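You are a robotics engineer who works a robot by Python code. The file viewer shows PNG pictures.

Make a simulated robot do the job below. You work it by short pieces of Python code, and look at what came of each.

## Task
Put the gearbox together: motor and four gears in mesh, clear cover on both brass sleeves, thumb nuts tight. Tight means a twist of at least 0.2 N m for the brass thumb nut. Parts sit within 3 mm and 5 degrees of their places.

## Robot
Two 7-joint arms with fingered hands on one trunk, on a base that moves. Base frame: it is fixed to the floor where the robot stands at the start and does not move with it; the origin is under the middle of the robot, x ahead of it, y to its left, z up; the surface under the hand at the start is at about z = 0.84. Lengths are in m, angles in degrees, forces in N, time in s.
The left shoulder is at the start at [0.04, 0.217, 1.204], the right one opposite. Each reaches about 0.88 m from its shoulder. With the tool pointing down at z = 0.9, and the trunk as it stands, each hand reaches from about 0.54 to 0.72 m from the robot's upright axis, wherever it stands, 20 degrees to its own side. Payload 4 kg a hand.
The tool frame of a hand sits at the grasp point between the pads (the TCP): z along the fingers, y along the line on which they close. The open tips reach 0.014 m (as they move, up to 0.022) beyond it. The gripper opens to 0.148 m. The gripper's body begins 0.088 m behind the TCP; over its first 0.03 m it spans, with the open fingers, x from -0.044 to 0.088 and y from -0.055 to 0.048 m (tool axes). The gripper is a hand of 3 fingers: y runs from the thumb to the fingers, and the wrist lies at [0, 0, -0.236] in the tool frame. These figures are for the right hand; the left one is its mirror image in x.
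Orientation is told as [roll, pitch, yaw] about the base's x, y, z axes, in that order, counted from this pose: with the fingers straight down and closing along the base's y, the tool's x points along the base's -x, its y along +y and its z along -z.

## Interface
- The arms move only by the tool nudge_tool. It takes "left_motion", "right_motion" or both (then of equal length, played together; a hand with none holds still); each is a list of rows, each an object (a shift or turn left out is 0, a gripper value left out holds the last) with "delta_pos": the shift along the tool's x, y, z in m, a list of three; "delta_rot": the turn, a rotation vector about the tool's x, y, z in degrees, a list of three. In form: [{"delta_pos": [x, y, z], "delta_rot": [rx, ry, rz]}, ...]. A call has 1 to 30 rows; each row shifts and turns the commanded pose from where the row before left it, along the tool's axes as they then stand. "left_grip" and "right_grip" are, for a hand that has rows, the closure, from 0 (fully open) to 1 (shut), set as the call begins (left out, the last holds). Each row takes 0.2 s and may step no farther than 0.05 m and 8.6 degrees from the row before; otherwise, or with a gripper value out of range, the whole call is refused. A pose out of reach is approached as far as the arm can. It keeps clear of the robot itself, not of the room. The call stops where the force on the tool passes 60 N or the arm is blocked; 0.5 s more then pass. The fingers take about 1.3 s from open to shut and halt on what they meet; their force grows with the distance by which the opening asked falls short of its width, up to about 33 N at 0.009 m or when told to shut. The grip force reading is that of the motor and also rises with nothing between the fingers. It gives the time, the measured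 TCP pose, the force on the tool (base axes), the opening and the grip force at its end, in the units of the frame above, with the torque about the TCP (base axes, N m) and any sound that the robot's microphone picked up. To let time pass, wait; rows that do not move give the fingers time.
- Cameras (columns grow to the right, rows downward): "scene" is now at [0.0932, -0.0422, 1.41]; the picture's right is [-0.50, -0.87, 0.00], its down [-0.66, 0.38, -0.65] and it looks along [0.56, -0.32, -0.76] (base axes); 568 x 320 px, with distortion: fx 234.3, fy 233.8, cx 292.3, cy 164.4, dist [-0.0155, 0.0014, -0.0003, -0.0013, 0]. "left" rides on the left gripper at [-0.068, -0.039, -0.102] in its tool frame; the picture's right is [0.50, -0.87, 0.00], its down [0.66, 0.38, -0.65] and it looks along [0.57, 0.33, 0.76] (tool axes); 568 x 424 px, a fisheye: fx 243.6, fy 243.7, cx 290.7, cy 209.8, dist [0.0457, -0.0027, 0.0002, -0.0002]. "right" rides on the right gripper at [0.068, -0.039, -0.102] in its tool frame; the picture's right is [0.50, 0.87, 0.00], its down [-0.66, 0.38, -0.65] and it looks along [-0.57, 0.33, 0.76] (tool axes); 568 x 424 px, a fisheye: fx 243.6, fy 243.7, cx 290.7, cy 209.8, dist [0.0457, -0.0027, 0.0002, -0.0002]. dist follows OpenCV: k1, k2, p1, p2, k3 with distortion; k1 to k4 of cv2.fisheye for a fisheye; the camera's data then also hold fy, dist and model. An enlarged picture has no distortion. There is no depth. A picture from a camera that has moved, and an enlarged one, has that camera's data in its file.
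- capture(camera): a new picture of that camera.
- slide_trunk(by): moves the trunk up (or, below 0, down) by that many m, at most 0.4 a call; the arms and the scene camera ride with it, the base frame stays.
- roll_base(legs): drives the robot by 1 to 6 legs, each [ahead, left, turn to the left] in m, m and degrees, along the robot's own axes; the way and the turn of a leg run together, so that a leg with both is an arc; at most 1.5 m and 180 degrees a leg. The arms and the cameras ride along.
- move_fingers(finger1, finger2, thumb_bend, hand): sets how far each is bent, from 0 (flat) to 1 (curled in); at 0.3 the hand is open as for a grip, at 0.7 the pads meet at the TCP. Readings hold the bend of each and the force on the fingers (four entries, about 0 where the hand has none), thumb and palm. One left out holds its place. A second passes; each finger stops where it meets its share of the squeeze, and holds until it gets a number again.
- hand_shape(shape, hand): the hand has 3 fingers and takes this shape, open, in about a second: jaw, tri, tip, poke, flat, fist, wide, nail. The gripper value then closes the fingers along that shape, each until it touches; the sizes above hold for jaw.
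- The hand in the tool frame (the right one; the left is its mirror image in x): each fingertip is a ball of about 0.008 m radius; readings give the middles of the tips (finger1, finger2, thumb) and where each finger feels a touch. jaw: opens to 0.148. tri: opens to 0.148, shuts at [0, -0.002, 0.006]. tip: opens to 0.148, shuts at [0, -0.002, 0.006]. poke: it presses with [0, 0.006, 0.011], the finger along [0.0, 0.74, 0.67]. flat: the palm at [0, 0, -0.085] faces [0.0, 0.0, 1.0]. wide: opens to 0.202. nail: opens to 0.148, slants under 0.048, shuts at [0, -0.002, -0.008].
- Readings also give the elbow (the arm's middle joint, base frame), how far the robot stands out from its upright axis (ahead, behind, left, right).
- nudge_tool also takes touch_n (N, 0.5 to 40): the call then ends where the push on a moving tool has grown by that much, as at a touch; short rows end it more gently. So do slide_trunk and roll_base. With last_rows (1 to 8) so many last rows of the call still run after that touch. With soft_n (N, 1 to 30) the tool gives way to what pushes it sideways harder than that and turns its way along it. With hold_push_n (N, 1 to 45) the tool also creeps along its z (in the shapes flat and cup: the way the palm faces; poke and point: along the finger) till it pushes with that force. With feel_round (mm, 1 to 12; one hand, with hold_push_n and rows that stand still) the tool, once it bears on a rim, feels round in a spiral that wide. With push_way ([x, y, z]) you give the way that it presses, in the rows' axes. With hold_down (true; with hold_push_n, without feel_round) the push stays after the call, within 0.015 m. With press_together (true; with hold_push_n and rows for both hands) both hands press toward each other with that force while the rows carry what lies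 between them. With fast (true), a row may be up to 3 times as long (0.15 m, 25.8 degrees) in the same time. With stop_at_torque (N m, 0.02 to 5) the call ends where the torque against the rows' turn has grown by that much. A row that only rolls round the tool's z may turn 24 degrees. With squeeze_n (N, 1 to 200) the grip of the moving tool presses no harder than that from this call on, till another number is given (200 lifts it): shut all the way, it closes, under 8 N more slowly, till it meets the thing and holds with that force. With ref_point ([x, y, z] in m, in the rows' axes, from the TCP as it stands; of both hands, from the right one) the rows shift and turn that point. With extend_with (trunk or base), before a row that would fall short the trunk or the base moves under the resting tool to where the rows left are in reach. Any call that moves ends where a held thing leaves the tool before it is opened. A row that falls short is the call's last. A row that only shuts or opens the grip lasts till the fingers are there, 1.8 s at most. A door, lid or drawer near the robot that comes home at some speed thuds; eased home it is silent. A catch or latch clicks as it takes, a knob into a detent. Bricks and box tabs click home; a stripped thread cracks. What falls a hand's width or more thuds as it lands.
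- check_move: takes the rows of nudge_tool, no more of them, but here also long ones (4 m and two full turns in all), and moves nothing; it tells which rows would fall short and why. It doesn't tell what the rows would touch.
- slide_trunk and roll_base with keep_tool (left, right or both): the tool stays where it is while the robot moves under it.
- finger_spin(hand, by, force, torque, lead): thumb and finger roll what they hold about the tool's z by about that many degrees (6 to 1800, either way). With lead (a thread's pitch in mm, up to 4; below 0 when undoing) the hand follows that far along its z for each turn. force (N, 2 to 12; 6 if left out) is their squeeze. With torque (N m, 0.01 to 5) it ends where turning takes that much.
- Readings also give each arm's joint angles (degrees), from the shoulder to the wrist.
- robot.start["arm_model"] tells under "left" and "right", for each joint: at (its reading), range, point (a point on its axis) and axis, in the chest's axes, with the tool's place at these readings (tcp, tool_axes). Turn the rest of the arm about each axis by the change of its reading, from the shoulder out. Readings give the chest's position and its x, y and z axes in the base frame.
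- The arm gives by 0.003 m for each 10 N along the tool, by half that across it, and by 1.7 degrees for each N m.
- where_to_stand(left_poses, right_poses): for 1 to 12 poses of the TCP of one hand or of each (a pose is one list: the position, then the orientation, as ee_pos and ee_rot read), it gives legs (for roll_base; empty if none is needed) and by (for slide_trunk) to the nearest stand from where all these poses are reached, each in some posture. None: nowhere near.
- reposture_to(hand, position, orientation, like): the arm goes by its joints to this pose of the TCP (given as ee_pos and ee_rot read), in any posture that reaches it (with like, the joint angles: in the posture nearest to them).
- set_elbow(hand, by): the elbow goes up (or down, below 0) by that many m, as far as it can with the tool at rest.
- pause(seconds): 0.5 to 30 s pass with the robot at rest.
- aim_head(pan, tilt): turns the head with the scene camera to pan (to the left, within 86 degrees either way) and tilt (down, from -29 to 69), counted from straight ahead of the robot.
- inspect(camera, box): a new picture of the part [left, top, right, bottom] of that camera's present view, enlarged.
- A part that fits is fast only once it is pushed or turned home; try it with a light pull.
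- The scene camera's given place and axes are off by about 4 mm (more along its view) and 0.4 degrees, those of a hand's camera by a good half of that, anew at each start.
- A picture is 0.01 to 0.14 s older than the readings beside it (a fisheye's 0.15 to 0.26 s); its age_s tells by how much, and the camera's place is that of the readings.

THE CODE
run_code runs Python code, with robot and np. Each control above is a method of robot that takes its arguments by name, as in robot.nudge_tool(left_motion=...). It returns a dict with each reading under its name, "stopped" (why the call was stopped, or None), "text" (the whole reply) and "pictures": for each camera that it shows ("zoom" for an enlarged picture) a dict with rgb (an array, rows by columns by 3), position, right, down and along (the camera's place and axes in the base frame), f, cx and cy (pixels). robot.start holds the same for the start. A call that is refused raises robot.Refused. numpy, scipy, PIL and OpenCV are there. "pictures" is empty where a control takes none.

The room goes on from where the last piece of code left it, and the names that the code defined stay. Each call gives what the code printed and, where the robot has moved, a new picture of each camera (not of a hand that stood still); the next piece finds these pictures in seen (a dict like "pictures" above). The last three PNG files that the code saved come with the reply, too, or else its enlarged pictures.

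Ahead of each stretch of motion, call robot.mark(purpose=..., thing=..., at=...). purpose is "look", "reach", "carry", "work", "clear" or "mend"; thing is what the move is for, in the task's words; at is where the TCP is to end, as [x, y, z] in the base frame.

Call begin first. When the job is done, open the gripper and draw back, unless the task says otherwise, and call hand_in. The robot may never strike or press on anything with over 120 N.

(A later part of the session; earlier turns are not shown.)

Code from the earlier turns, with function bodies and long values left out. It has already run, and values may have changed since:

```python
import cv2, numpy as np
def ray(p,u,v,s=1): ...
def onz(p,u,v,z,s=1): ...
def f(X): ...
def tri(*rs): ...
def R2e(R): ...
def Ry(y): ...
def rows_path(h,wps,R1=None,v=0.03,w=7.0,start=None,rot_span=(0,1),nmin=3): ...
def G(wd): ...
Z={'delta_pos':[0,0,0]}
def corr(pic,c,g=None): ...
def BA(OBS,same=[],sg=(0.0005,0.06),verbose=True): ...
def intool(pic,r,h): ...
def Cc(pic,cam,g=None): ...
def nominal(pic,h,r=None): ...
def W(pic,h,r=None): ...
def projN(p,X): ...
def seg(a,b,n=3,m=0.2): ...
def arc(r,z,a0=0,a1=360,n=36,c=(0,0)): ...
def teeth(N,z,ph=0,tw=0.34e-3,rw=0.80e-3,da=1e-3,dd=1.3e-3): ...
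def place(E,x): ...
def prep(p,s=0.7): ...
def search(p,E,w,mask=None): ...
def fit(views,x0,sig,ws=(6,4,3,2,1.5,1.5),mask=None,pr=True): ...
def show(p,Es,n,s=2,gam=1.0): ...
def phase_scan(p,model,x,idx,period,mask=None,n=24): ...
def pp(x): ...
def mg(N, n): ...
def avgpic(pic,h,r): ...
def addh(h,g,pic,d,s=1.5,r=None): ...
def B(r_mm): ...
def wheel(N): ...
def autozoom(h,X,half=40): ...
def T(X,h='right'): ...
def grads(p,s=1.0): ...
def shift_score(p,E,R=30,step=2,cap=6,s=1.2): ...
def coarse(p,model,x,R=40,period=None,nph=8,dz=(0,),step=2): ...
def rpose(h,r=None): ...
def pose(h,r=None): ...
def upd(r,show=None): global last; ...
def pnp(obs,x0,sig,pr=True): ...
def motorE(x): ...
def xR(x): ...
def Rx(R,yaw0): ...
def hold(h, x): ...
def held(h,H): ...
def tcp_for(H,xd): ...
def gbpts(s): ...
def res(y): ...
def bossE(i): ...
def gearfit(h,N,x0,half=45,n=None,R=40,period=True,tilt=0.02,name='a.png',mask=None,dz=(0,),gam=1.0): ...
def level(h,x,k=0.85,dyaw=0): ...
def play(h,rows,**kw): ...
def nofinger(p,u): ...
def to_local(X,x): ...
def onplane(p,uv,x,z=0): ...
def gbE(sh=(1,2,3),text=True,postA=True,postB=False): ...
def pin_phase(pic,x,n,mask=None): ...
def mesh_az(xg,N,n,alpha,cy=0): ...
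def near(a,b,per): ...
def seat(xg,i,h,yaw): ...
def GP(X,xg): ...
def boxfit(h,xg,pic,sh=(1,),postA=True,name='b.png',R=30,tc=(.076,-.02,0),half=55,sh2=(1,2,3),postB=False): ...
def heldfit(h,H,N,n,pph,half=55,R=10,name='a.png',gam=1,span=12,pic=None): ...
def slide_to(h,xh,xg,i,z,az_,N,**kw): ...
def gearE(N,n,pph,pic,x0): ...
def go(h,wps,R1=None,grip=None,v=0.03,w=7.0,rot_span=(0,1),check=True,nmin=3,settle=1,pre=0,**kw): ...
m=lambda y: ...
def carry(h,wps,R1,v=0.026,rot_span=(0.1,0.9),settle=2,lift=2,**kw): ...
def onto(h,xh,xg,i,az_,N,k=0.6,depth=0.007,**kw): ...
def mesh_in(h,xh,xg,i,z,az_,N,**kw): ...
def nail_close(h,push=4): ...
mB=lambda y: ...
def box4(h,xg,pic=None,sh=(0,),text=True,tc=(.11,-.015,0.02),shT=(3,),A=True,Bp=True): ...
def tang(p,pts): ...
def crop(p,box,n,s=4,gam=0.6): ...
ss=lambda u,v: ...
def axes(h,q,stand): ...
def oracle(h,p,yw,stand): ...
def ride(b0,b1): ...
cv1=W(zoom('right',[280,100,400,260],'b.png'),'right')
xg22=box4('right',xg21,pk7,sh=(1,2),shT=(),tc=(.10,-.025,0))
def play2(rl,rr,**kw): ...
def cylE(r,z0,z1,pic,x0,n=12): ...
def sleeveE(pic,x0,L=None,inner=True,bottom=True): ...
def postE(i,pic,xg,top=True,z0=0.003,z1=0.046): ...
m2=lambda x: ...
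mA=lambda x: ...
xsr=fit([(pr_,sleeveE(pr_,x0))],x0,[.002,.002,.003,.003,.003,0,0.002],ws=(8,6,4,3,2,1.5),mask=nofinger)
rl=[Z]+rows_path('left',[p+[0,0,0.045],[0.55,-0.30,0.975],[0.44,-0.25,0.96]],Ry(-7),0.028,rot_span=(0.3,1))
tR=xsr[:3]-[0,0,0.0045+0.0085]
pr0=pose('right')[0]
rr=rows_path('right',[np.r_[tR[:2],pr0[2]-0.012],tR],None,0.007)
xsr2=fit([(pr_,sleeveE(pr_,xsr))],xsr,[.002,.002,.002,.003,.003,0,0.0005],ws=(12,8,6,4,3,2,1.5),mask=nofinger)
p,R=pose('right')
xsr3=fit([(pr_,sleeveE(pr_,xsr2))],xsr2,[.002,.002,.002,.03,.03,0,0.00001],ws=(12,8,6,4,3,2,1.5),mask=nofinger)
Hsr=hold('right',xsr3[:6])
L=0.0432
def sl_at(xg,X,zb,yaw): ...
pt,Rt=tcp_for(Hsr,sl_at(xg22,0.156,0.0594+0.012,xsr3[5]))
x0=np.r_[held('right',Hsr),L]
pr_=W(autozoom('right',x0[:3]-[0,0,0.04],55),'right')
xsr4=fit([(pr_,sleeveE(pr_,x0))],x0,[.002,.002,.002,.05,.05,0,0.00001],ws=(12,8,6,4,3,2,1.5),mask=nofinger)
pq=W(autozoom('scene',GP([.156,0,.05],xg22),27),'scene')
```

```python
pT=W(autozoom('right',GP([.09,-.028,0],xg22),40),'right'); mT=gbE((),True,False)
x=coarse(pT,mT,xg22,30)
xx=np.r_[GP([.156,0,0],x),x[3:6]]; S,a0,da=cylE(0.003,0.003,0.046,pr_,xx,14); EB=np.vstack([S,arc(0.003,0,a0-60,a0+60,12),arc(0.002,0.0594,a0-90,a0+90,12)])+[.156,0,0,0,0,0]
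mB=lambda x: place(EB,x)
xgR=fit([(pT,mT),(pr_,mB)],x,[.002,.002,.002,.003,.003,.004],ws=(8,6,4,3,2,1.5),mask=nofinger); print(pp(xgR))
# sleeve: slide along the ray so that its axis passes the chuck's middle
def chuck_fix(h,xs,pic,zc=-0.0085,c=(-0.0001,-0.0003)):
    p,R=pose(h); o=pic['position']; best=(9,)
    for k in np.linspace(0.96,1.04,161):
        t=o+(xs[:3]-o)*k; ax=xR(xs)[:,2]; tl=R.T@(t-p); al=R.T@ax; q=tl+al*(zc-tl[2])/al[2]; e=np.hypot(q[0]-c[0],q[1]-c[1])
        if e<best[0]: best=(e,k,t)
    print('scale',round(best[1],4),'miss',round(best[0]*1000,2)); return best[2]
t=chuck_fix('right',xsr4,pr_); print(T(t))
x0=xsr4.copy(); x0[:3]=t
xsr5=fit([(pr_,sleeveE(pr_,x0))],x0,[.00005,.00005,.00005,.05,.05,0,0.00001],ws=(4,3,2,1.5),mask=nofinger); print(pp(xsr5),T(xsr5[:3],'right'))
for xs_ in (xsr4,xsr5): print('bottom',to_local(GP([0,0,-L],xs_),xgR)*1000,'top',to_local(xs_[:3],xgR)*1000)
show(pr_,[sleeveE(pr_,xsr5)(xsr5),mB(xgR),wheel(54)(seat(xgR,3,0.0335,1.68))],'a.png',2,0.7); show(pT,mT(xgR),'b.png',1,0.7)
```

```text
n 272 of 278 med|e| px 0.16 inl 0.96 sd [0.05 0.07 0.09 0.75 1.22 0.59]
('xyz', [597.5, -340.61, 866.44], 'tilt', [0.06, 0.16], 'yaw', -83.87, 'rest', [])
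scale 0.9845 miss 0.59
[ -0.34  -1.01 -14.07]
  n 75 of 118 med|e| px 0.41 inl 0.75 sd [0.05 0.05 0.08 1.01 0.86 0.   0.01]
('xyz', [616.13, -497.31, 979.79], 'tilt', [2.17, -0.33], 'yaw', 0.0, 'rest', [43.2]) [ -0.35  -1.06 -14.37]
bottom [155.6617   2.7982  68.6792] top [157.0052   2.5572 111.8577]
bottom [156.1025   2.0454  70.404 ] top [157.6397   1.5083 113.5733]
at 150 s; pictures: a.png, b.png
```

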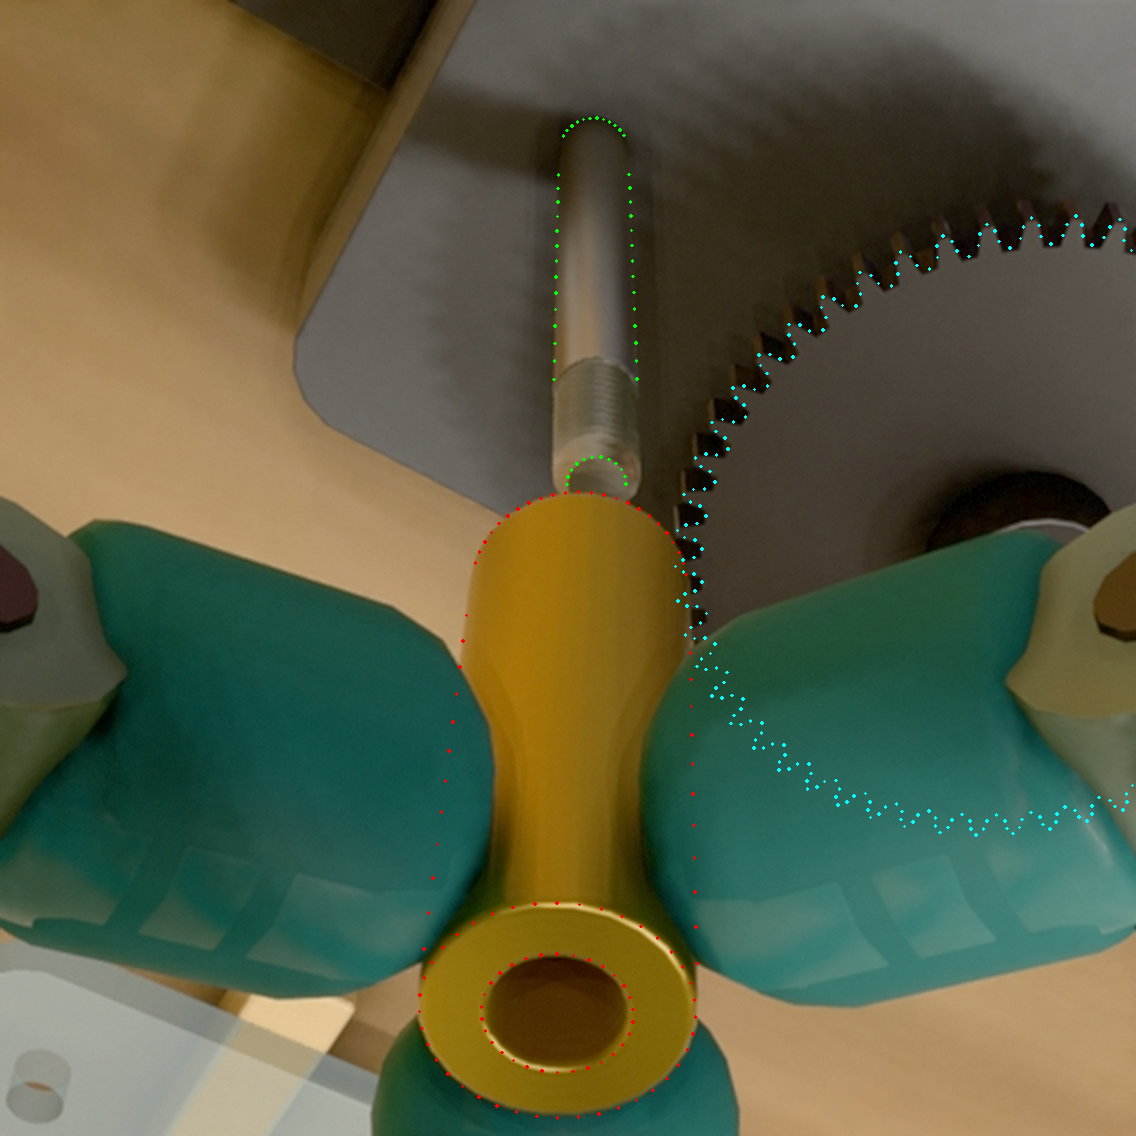

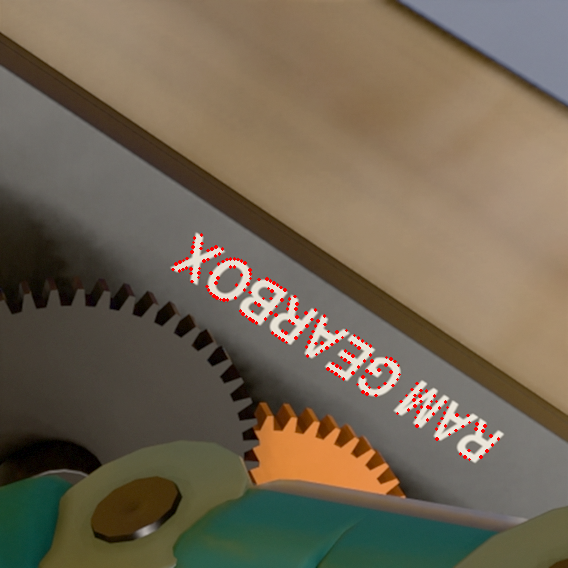

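```python
xs_=0.7*xsr5+0.3*xsr4; Hsr=hold('right',xs_[:6])
def sl_at(xg,X,zb,xs,k=0.7):
    x=np.r_[0,0,0,xg[3:5]*k+xs[3:5]*(1-k),xs[5]]; x[:3]=GP([X,0,zb],xg)-GP([0,0,-L],x); return x
pt1,Rt=tcp_for(Hsr,sl_at(xgR,0.156,0.0594+0.004,xs_)); pt2,_=tcp_for(Hsr,sl_at(xgR,0.156,0.0594-0.012,xs_))
print(pt1-pose('right')[0],R2e(Rt))
r=go('right',[pt1,pt2],Rt,v=0.003,rot_span=(0,0.3),touch_n=1.2)
x0=np.r_[held('right',Hsr),L]
pr_=W(autozoom('right',x0[:3]-[0,0,0.04],55),'right')
xsr6=fit([(pr_,sleeveE(pr_,x0))],x0,[.0005,.0005,.0005,.05,.05,0,0.00001],ws=(12,8,6,4,3,2,1.5),mask=nofinger); print(pp(xsr6),T(xsr6[:3],'right'))
pT=W(autozoom('right',GP([.09,-.028,0],xgR),45),'right')
xgR2=fit([(pT,mT),(pr_,lambda x: mB(x)[np.r_[0:7,14:21,28:40]])],coarse(pT,mT,xgR,20),[.002,.002,.002,.003,.003,.004],ws=(6,4,3,2,1.5),mask=nofinger); print(pp(xgR2))
print('bottom',to_local(GP([0,0,-L],xsr6),xgR2)*1000,'top',to_local(xsr6[:3],xgR2)*1000)
show(pr_,[sleeveE(pr_,xsr6)(xsr6),mB(xgR2)],'a.png',2,0.7)
```

```text
[-0.0021  0.0005 -0.0065] [-1.3744  0.4133  5.9971]
right t 152.4 stop: None | pos [0.6137, -0.4977, 0.9409] rot [-1.4, 0.2, 6.1] F [-0.1, -0.2, -0.8] M [0.02, -0.01, 0.0] w 0.0118 gf 3.5
   tips [[0.0121, 0.0061, -0.0083], [-0.011, 0.0068, -0.0079], [0.0003, -0.0134, -0.0091]] ff [2.5, 2.2, 0.0, 0.0, 3.2, 0.1] q [68.0, 64.0, -66.7, 118.9, -139.6, 122.4, 117.0]
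    ['right_touch: [[0.0059, 0.0032, -0.0076], [-0.0052, 0.0022, -0.0085], [-0.0004, -0.0075, -0.0091]]', "right joints allow a turn about the tool's z of: [70.0, -300.0]"]
   cmd [ 0.6135 -0.4958  0.943 ] [-1.37  0.41  6.  ] read-cmd mm [ 0.2 -1.9 -2.1]
  n 69 of 118 med|e| px 0.36 inl 0.68 sd [0.12 0.09 0.2  1.25 1.2  0.   0.01]
('xyz', [614.63, -495.65, 955.52], 'tilt', [0.01, -2.1], 'yaw', 0.0, 'rest', [43.2]) [ -1.05  -0.26 -12.57]
  n 214 of 252 med|e| px 0.13 inl 0.97 sd [0.06 0.08 0.19 1.67 4.39 0.83]
('xyz', [598.4, -340.87, 865.86], 'tilt', [0.1, 0.37], 'yaw', -83.87, 'rest', [])
bottom [155.6777   0.8879  46.8677] top [155.4128  -0.9575  90.0274]
at 152 s; pictures: scene, right, a.png
```

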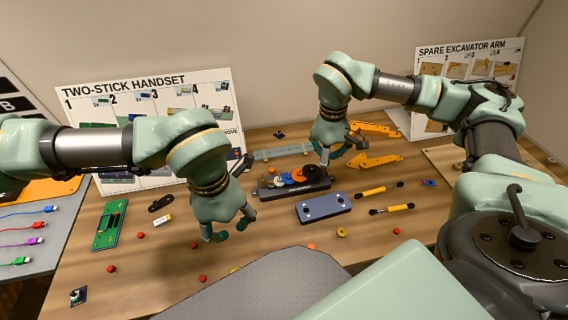

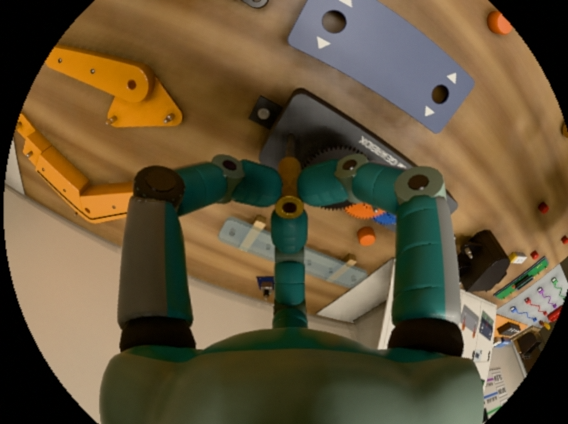

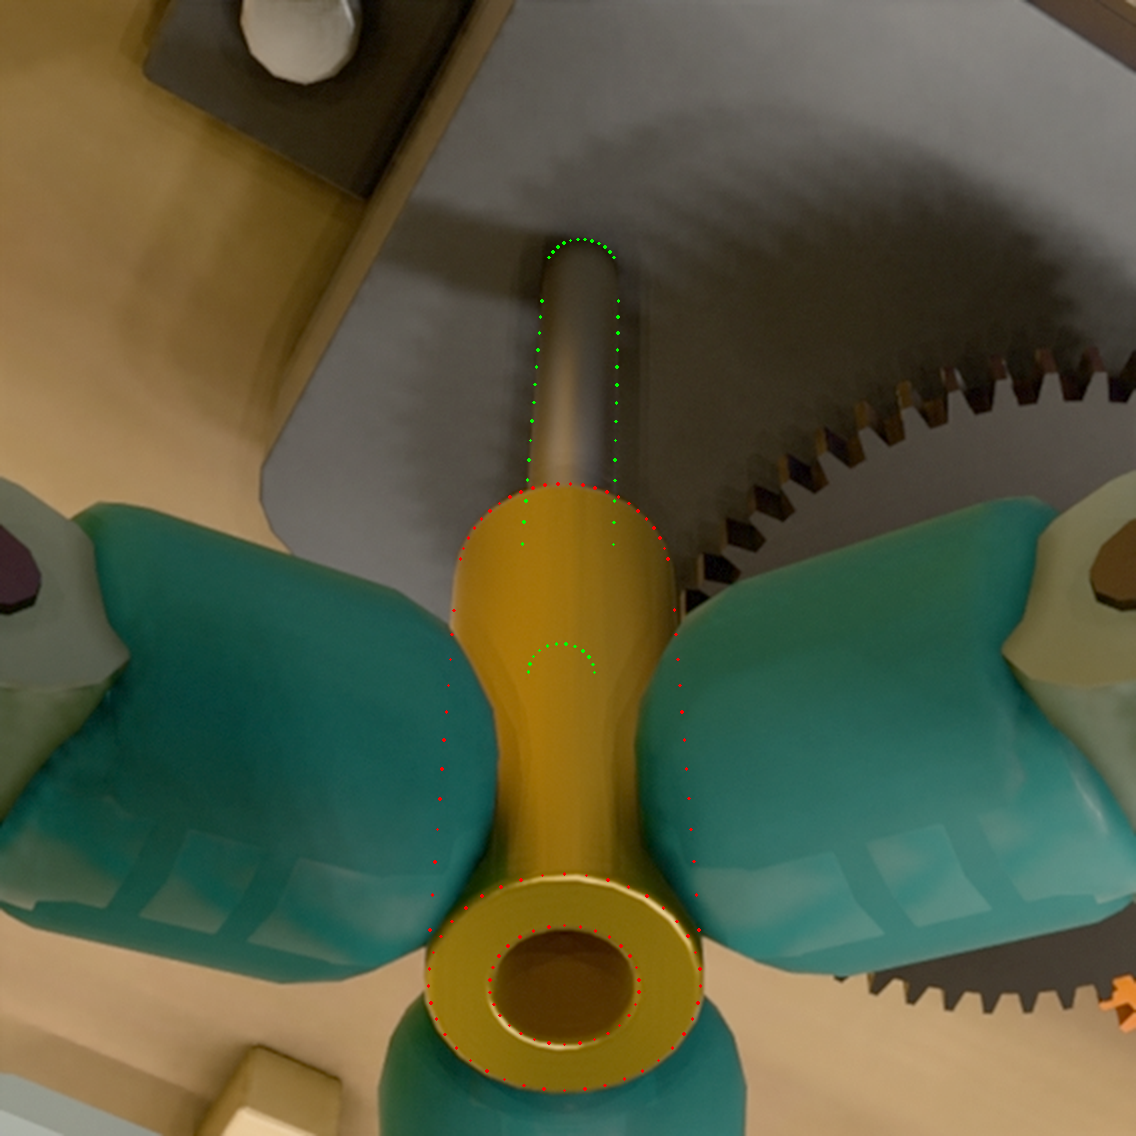

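```python
p,R=pose('right'); Hsr=hold('right',xsr6[:6])
l=to_local(p,xgR2); print(l*1000)
d=xR(xgR2)@np.array([0.0003,0.0012,0]); tg=p+d-[0,0,l[2]-0.0325]
r=go('right',[p+d-[0,0,0.01],tg],Ry(6),v=0.0055,rot_span=(0,0.5),touch_n=2,settle=0)
pr_=W(autozoom('right',held('right',Hsr)[:3]-[0,0,0.02],60),'right'); show(pr_,[mB(xgR2)],'a.png',gam=0.7)
pq=W(autozoom('scene',GP([.156,0,.03],xg22),27),'scene'); show(pq,[],'b.png',gam=0.7)
```

```text
[155.4865  -2.0243  77.4545]
right t 155.1 stop: None | pos [0.615, -0.4985, 0.8963] rot [-0.1, -0.1, 6.2] F [-0.6, 0.6, -0.3] M [0.0, -0.01, 0.02] w 0.0118 gf 3.4
   tips [[0.0121, 0.0061, -0.0083], [-0.0121, 0.0065, -0.0075], [0.0003, -0.0134, -0.0091]] ff [2.9, 2.3, 0.0, 0.0, 3.1, 0.0] q [60.4, 64.1, -65.7, 117.7, -140.5, 114.2, 119.6]
    ['right_touch: [[0.0053, 0.0035, -0.0078], [-0.0061, 0.0018, -0.0081], [0.0, -0.0081, -0.0099]]', "right joints allow a turn about the tool's z of: [70.0, -310.0]"]
   cmd [ 0.6147 -0.496   0.898 ] [0. 0. 6.] read-cmd mm [ 0.3 -2.5 -1.7]
at 155 s; pictures: scene, right, a.png, b.png
```

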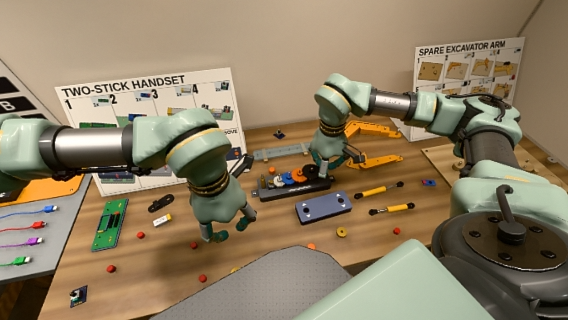

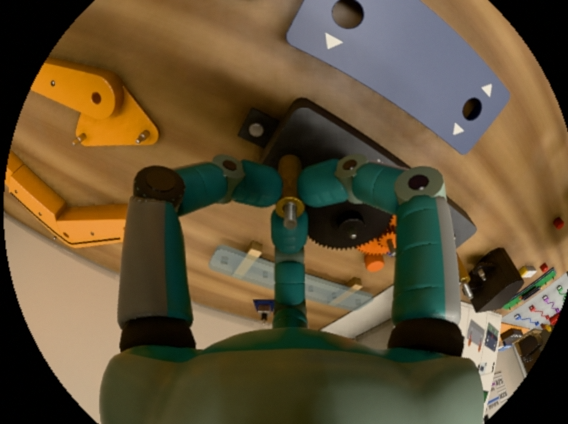

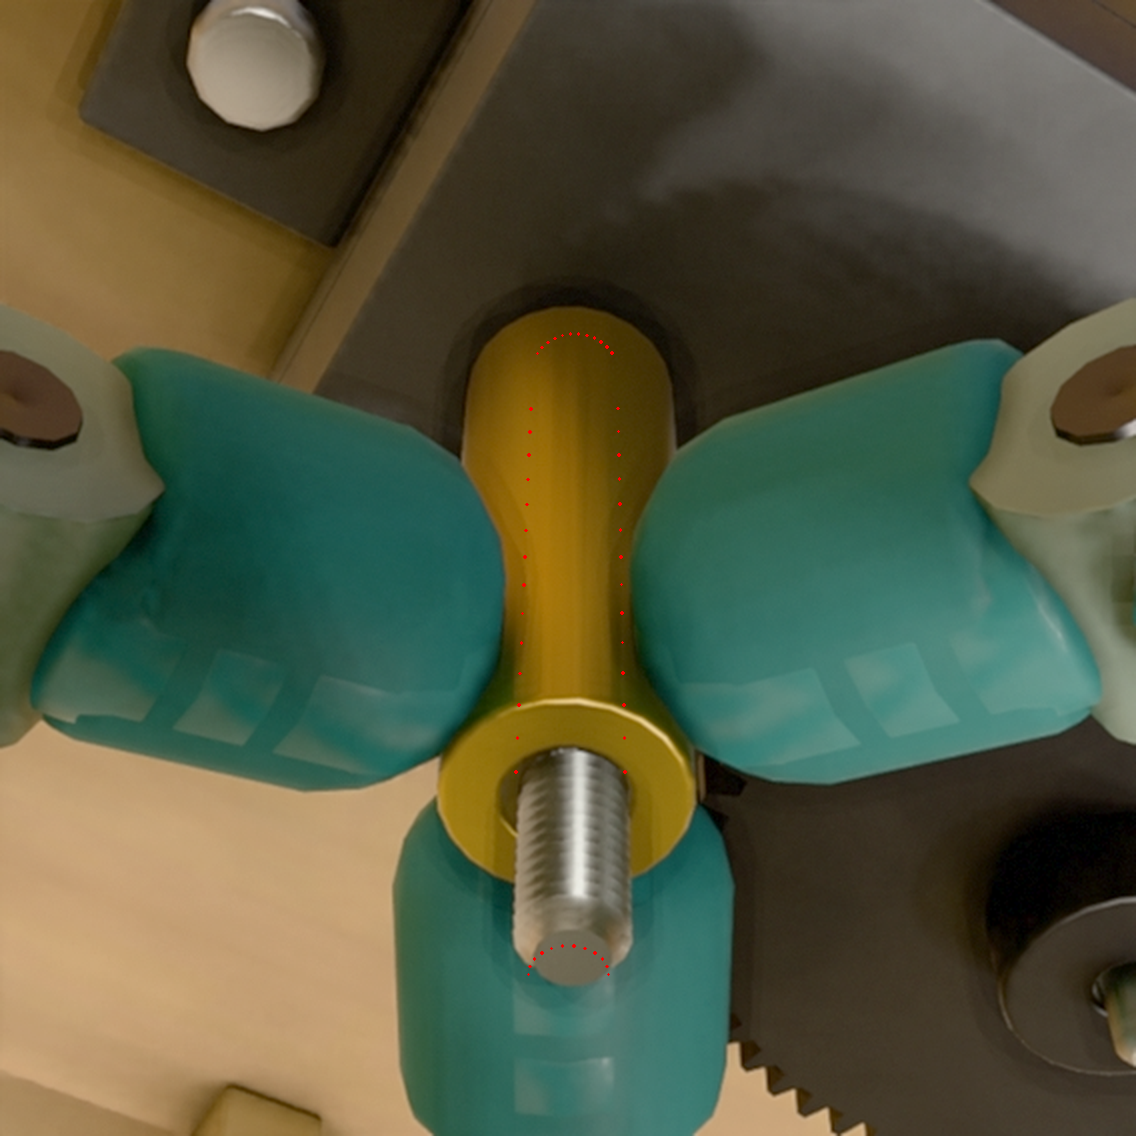

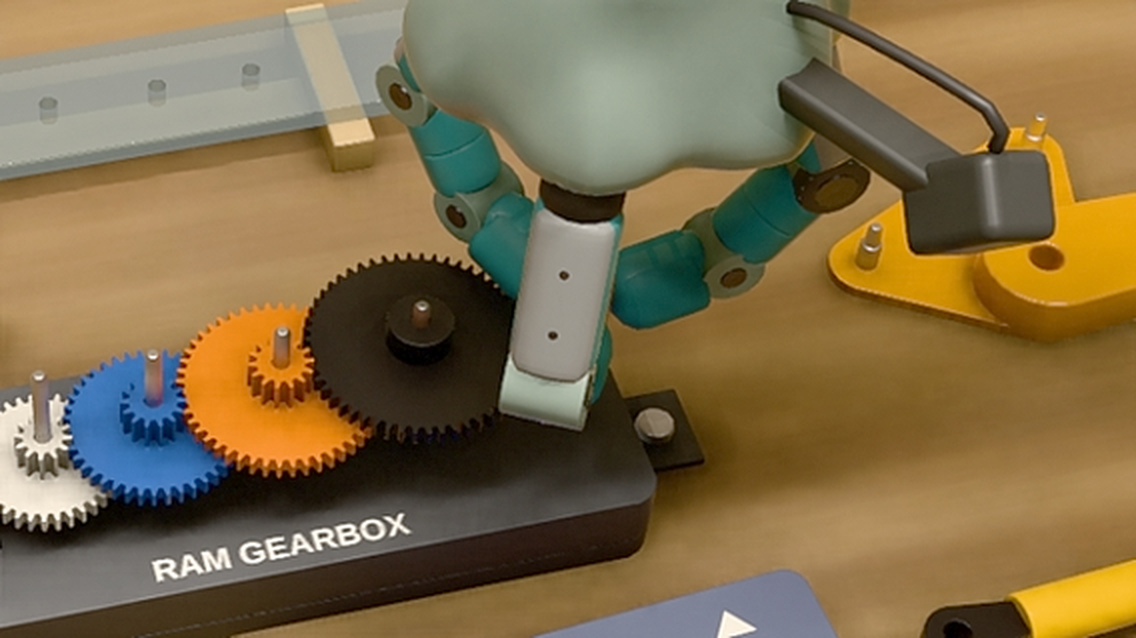

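```python
pc=W(autozoom('scene',[0.745,-0.395,0.854],42),'scene'); show(pc,[],'a.png',2)
pc2=W(autozoom('right',[0.745,-0.395,0.854],90),'right'); show(pc2,[],'b.png',2)
show(cv1,[],'c.png',2)
```

```text
at 155 s; pictures: a.png, b.png, c.png
```

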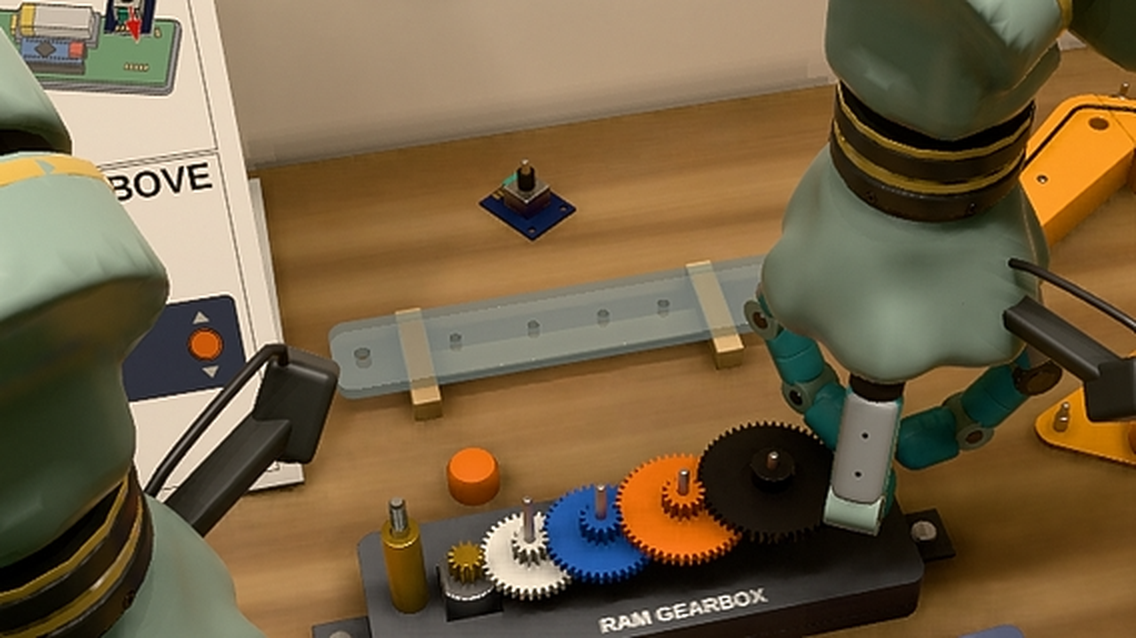

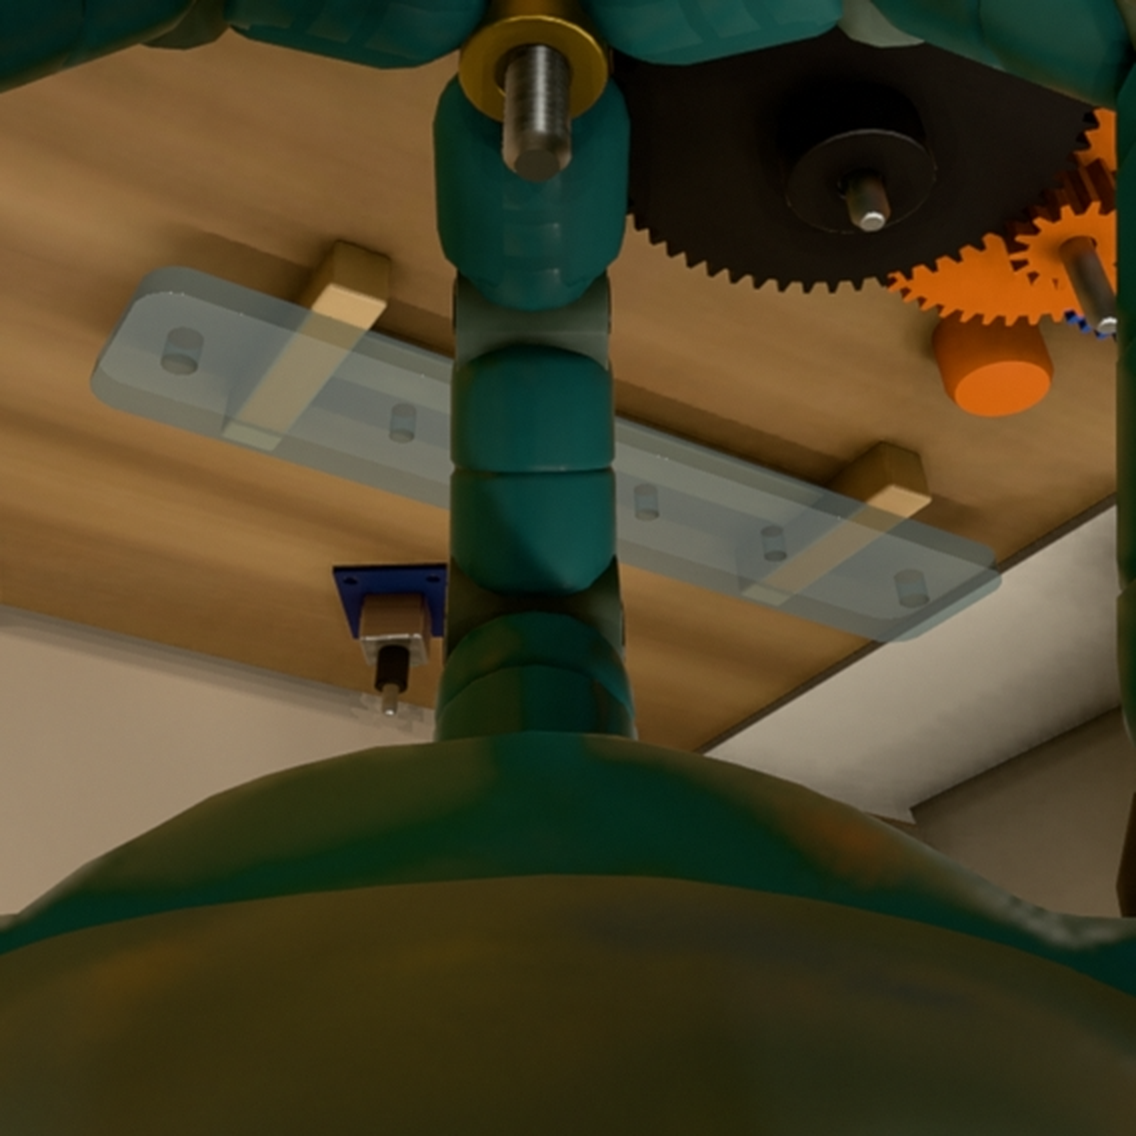

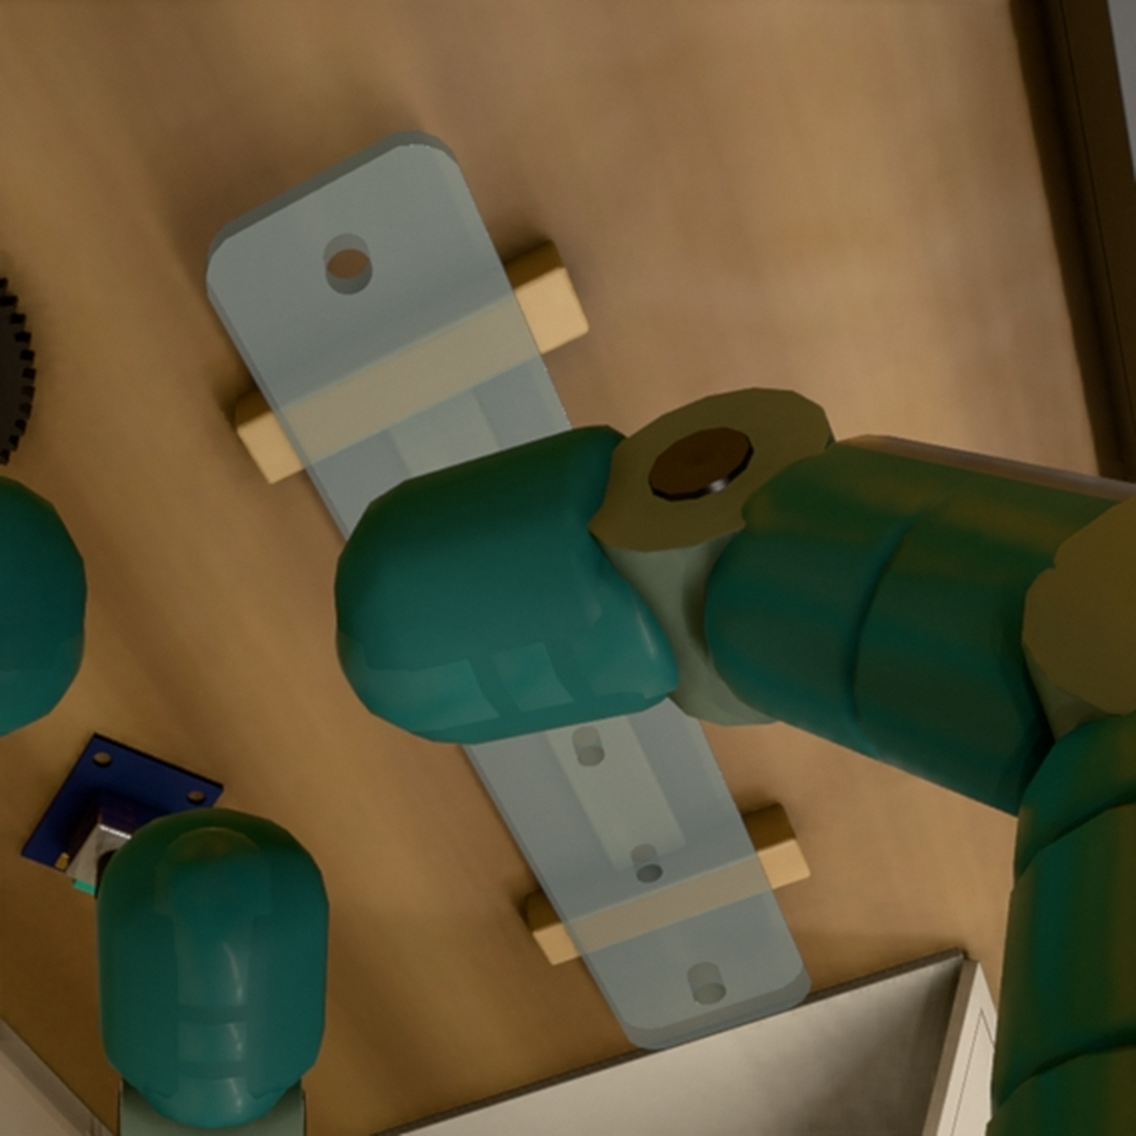

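```python
HX=np.array([0,46.25,73.25,104.25,138.25,178.25])*1e-3-0.089125
o1=[(pc2,uv,[HX[i],0,0]) for i,uv in [(0,(180,358)),(1,(402,430)),(3,(647,508)),(4,(774,550)),(5,(913,596))]]
o2=[(cv1,uv,[HX[i],0,0]) for i,uv in [(0,(349,270)),(3,(589,752)),(4,(649,869)),(5,(708,990))]]
o3=[(pc,uv,[HX[i],0,0]) for i,uv in [(5,(362,355)),(4,(456,338)),(3,(533,325)),(2,(603,314)),(1,(663,304))]]
x0=[0.745,-0.395,0.854,0,0,np.radians(96)]
for o in (o1,o2,o3): print(pp(pnp(o,x0,[.01,.01,.005,.002,.002,.05])))
xc=pnp(o2,x0,[.01,.01,.005,.002,.002,.05])
def rrect(a,b,r,z):
    E=[seg([-a+r,b,z],[a-r,b,z],30,0.02),seg([-a+r,-b,z],[a-r,-b,z],30,0.02),seg([a,-b+r,z],[a,b-r,z],8,0.05),seg([-a,-b+r,z],[-a,b-r,z],8,0.05)]
    for sx,sy,a0 in [(1,1,0),(-1,1,90),(-1,-1,180),(1,-1,270)]: E.append(arc(r,z,a0+10,a0+80,5,c=(sx*(a-r),sy*(b-r))))
    return np.vstack(E)
loc=lambda p,uvs,x,z=0: np.round(onplane(p,[((u+.5)/2-.5,(v+.5)/2-.5) for u,v in uvs],x,z)*1000,1)
print('outline',loc(cv1,[(310,190),(520,310),(245,370),(720,775),(560,920),(720,1030),(372,270),(326,270)],xc))
print('bottom of hole A',[ (z,loc(cv1,[(349,255)],xc,z)) for z in (-0.004,-0.005,-0.006)])
for z in (-0.004,-0.005,-0.006): print('blocks',z,loc(cv1,[(560,268),(588,328),(236,425),(271,483),(793,838),(809,878)],xc,z).tolist())
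for z in (-0.012,-0.015,-0.018,-0.02): print('block foot',z,loc(cv1,[(551,241),(779,803)],xc,z).tolist())
print('joystick',f(tri(ray(pc,525,161,2),ray(pc2,390,712,2))[0]),f(onz(pc,533,239,0.842,2)))
show(cv1,[place(np.vstack([rrect(0.104,0.018,0.006,0)]+[arc(0.0034 if i in(0,5) else 0.0024,0,n=16,c=(HX[i],0)) for i in range(6)]),xc)],'a.png')
```

```text
res px(2x) [-0.4, -0.2, 0.6, -0.0, -0.2, 1.0, 0.5, 0.3, -0.6, -1.1] sd [0.59 0.42 0.46 1.92 2.   4.28]
('xyz', [739.07, -392.85, 857.37], 'tilt', [0.03, 0.0], 'yaw', 95.91, 'rest', [])
  res px(2x) [-0.2, -0.1, 0.9, 0.5, -0.8, 0.4, 0.0, -0.8] sd [0.13 0.45 0.6  1.97 2.   1.89]
('xyz', [739.73, -392.09, 856.3], 'tilt', [0.02, 0.0], 'yaw', 96.02, 'rest', [])
  res px(2x) [0.9, -0.8, -0.5, 0.6, -0.0, 0.6, -0.2, -0.2, -0.1, -0.3] sd [2.64 0.31 2.76 2.   2.   8.59]
('xyz', [741.54, -394.22, 856.02], 'tilt', [-0.0, -0.0], 'yaw', 96.35, 'rest', [])
  res px(2x) [-0.2, -0.1, 0.9, 0.5, -0.8, 0.4, 0.0, -0.8] sd [0.13 0.45 0.6  1.97 2.   1.89]
outline [[-102.3    0.1    0. ]
 [ -71.3   19.8    0. ]
 [ -82.5  -20.7    0. ]
 [  32.    19.6    0. ]
 [  54.2  -20.3    0. ]
 [ 103.3   -1.6    0. ]
 [ -87.5    3.     0. ]
 [ -90.7   -3.     0. ]]
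bottom of hole A [(-0.004, array([[-89.6,   0.5,  -4. ]])), (-0.005, array([[-89.2,   0.4,  -5. ]])), (-0.006, array([[-88.8,   0.3,  -6. ]]))]
blocks -0.004 [[-72.7, 27.3, -4.0], [-61.7, 27.8, -4.0], [-73.2, -27.2, -4.0], [-61.2, -27.1, -4.0], [58.7, 27.4, -4.0], [71.1, 27.3, -4.0]]
blocks -0.005 [[-72.2, 27.4, -5.0], [-61.2, 27.8, -5.0], [-72.7, -27.4, -5.0], [-60.7, -27.3, -5.0], [59.7, 27.4, -5.0], [72.2, 27.3, -5.0]]
blocks -0.006 [[-71.7, 27.4, -6.0], [-60.7, 27.8, -6.0], [-72.3, -27.7, -6.0], [-60.2, -27.5, -6.0], [60.8, 27.4, -6.0], [73.3, 27.4, -6.0]]
block foot -0.012 [[-73.6, 27.7, -12.0], [56.2, 27.5, -12.0]]
block foot -0.015 [[-72.3, 27.7, -15.0], [59.2, 27.5, -15.0]]
block foot -0.018 [[-70.9, 27.7, -18.0], [62.2, 27.6, -18.0]]
block foot -0.02 [[-70.0, 27.8, -20.0], [64.2, 27.6, -20.0]]
joystick [0.8304, -0.3838, 0.87] [0.8087, -0.3848, 0.842]
at 155 s; pictures: a.png
```

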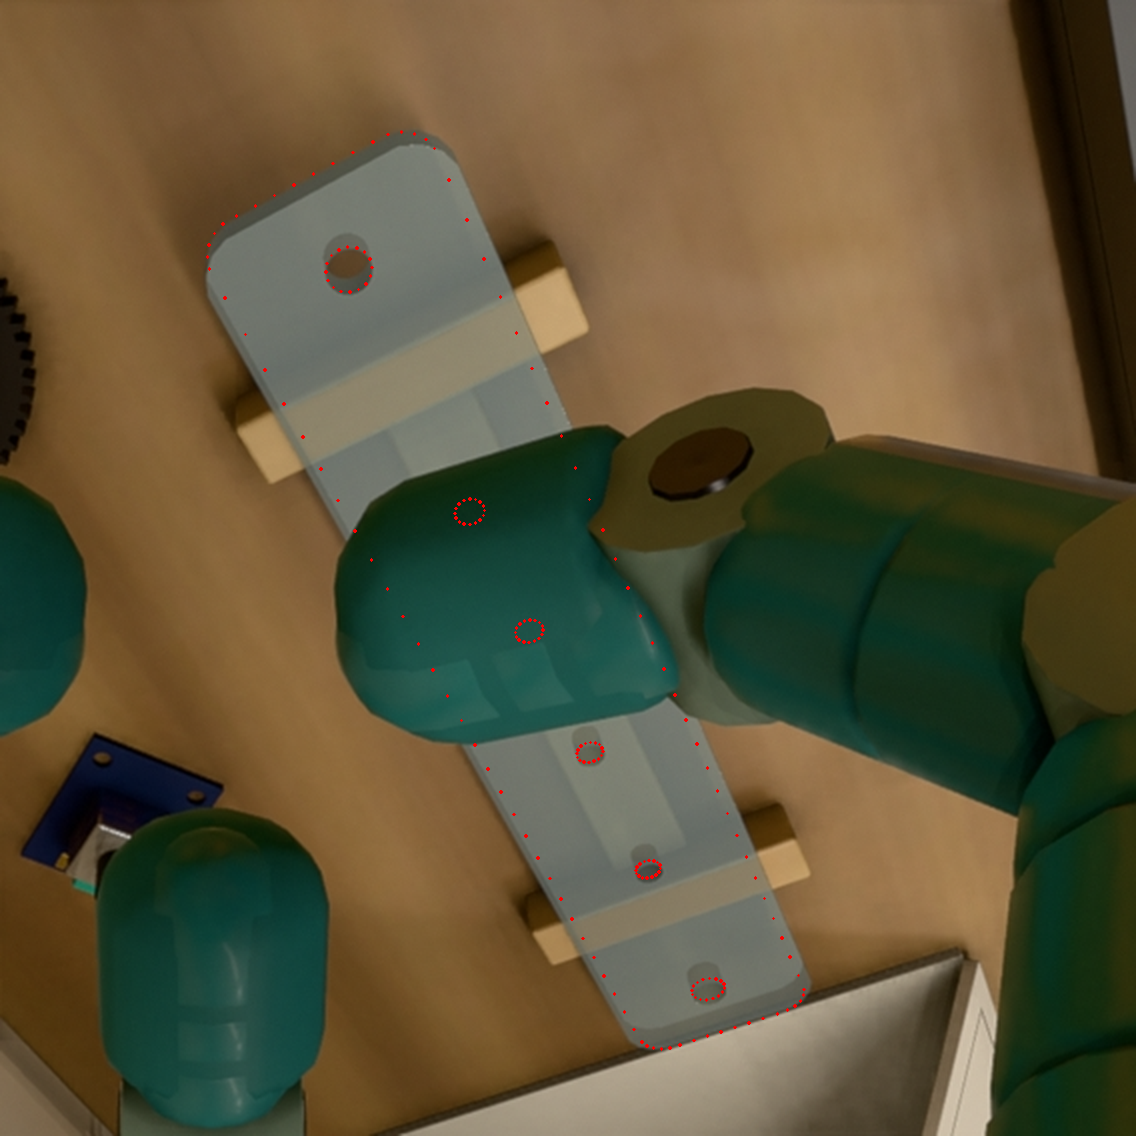

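```python
print('knob',f(onz(pc,473,467,0.856,2)))
n1=np.array([0.3762,-0.2495+0.002,0.841])
robot.mark(purpose='reach',thing='brass thumb nut',at=n1.tolist())
r=upd(robot.hand_shape(shape='nail',hand='left'),'left')
pn=W(autozoom('left',n1+[0,0,0.012],50),'left'); show(pn,[place(arc(0.013,0),np.r_[n1[:2],0.8528,0,0,0])],'a.png',2)
```

```text
knob [0.6641, -0.3482, 0.856]
left t 155.9 stop: None | pos [0.4398, -0.2544, 0.9613] rot [-0.1, 0.1, -7.2] F [-0.1, 0.2, 0.6] M [-0.01, 0.02, 0.01] w 0.1384 gf 0.1
   tips [[-0.0695, 0.04, 0.0063], [0.0694, 0.0396, 0.0054], [-0.0003, -0.0812, 0.0055]] ff [0.1, 0.1, 0.1, 0.0, 0.0, 0.0] q [94.1, 6.1, -95.5, 116.3, -119.9, 100.7, -41.4]
at 156 s; pictures: scene, left, a.png
```

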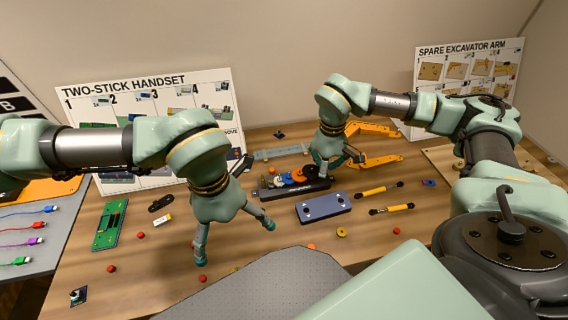

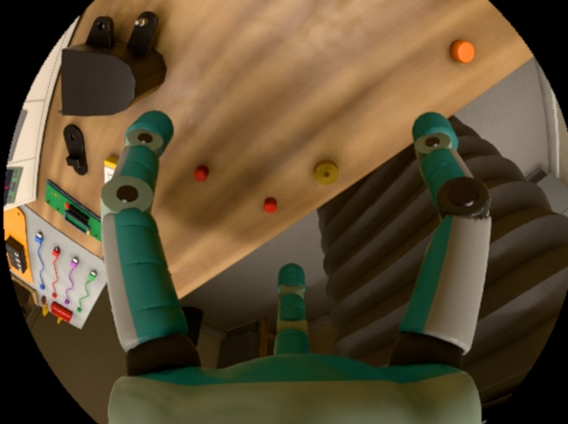

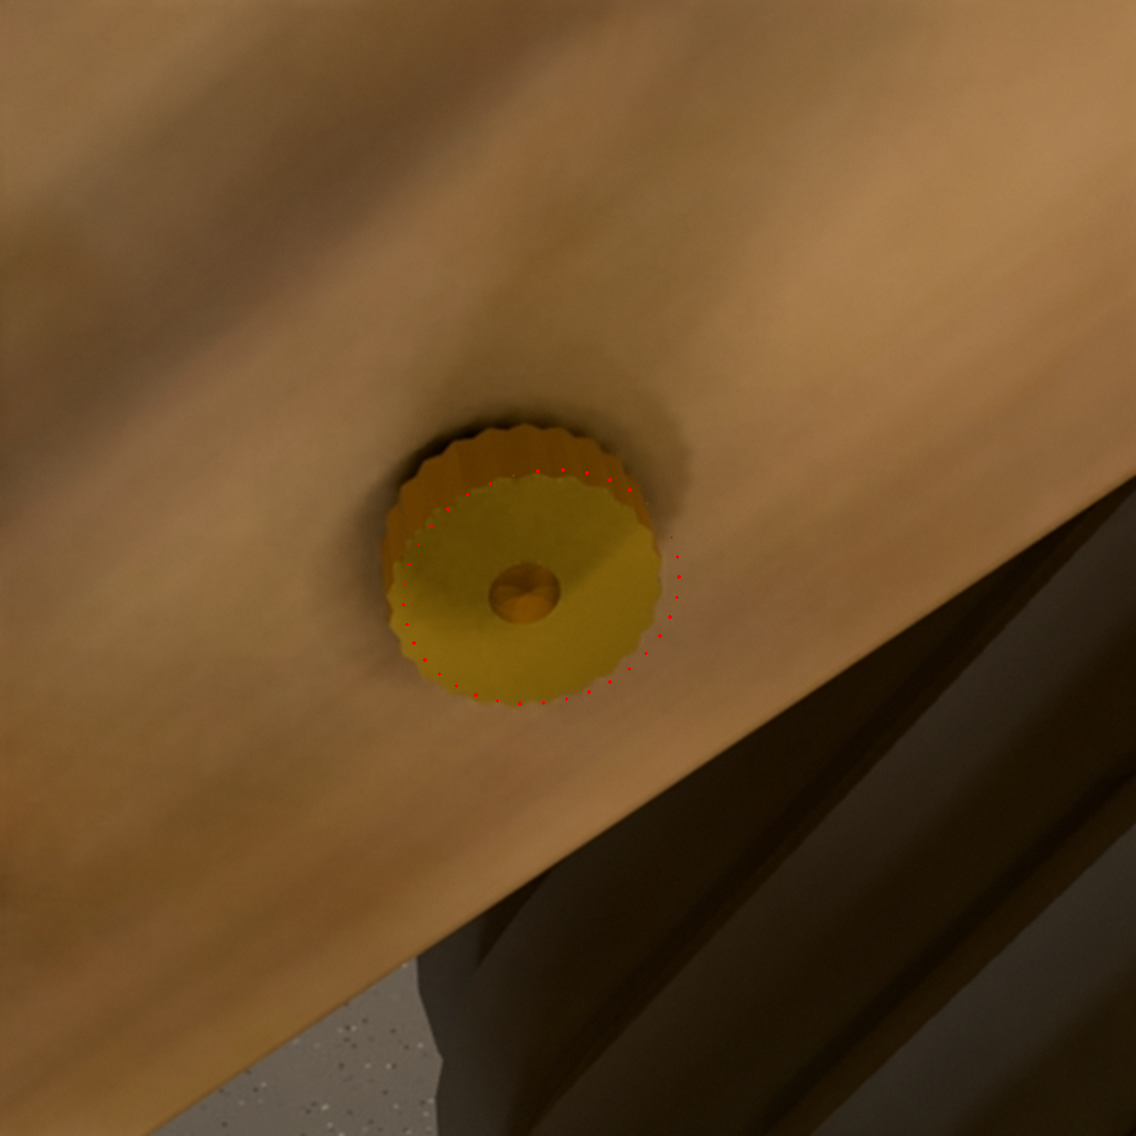

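```python
n1t=onz(pn,525,592,0.8528,2); print(n1t)
p,R=pose('right')
yc=np.degrees(xc[5]); xc[:3]=[0.7395,-0.3923,0.8565]
gC=GP([0,0.0093,0.0035],xc); print(gC,yc)
rr=[Z]+rows_path('right',[p+[0,0,0.045],[0.66,-0.46,0.965],np.r_[gC[:2],0.925]],Ry(yc),0.028,w=8,rot_span=(0.22,1))
rl=rows_path('left',[[0.40,-0.248,0.93],n1t+[0,0,0.015]],None,0.02,nmin=12)
print(len(rl),len(rr))
robot.mark(purpose='reach',thing='clear cover',at=gC.tolist())
r=play2([Z,Z]+rl,rr,left_grip=G(0.036),right_grip=G(0.023))
pn=W(autozoom('left',n1t,55),'left'); show(pn,[place(arc(0.013,0),np.r_[n1t,0,0,0])],'a.png',2)
pq=W(autozoom('scene',GP([.07,0,.03],xg22),36),'scene'); show(pq,[],'b.png',gam=0.8)
```

```text
[ 0.377  -0.2462  0.8528]
[ 0.7303 -0.3933  0.86  ] 96.0217727616178
12 21
left t 163.1 stop: None | pos [0.3771, -0.2507, 0.8695] rot [-0.1, 0.1, -7.2] F [0.1, -1.0, 0.7] M [0.02, -0.03, -0.01] w 0.0356 gf 0.1
   tips [[-0.0217, 0.013, -0.0084], [0.0227, 0.0127, -0.0083], [-0.0004, -0.0265, -0.0078]] ff [0.0, 0.0, 0.0, 0.0, 0.1, 0.1] q [83.2, 6.8, -105.0, 126.5, -135.1, 98.0, -28.4]
    ["left joints allow a turn about the tool's z of: [180.0, -230.0]", "right joints allow a turn about the tool's z of: [170.0, -200.0]"]
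   cmd [ 0.377  -0.2462  0.8678] [ 0.  0. -7.] read-cmd mm [ 0.1 -4.5  1.7]
right t 163.1 stop: None | pos [0.7299, -0.3962, 0.9238] rot [-0.2, 0.2, 96.6] F [-0.3, 0.0, 0.7] M [-0.02, -0.01, -0.03] w 0.0225 gf 0.0
   tips [[0.0171, 0.0088, -0.008], [-0.0164, 0.0099, -0.0083], [0.0007, -0.02, -0.0087]] ff [0.0, 0.0, 0.0, 0.0, 0.0, 0.0] q [82.2, 43.8, -85.0, 85.1, -130.6, 108.2, 23.0]
    ["left joints allow a turn about the tool's z of: [180.0, -230.0]", "right joints allow a turn about the tool's z of: [170.0, -200.0]"]
   cmd [ 0.7303 -0.3933  0.925 ] [ 0.    0.   96.02] read-cmd mm [-0.4 -2.9 -1.2]
at 163 s; pictures: scene, right, left, a.png, b.png
```

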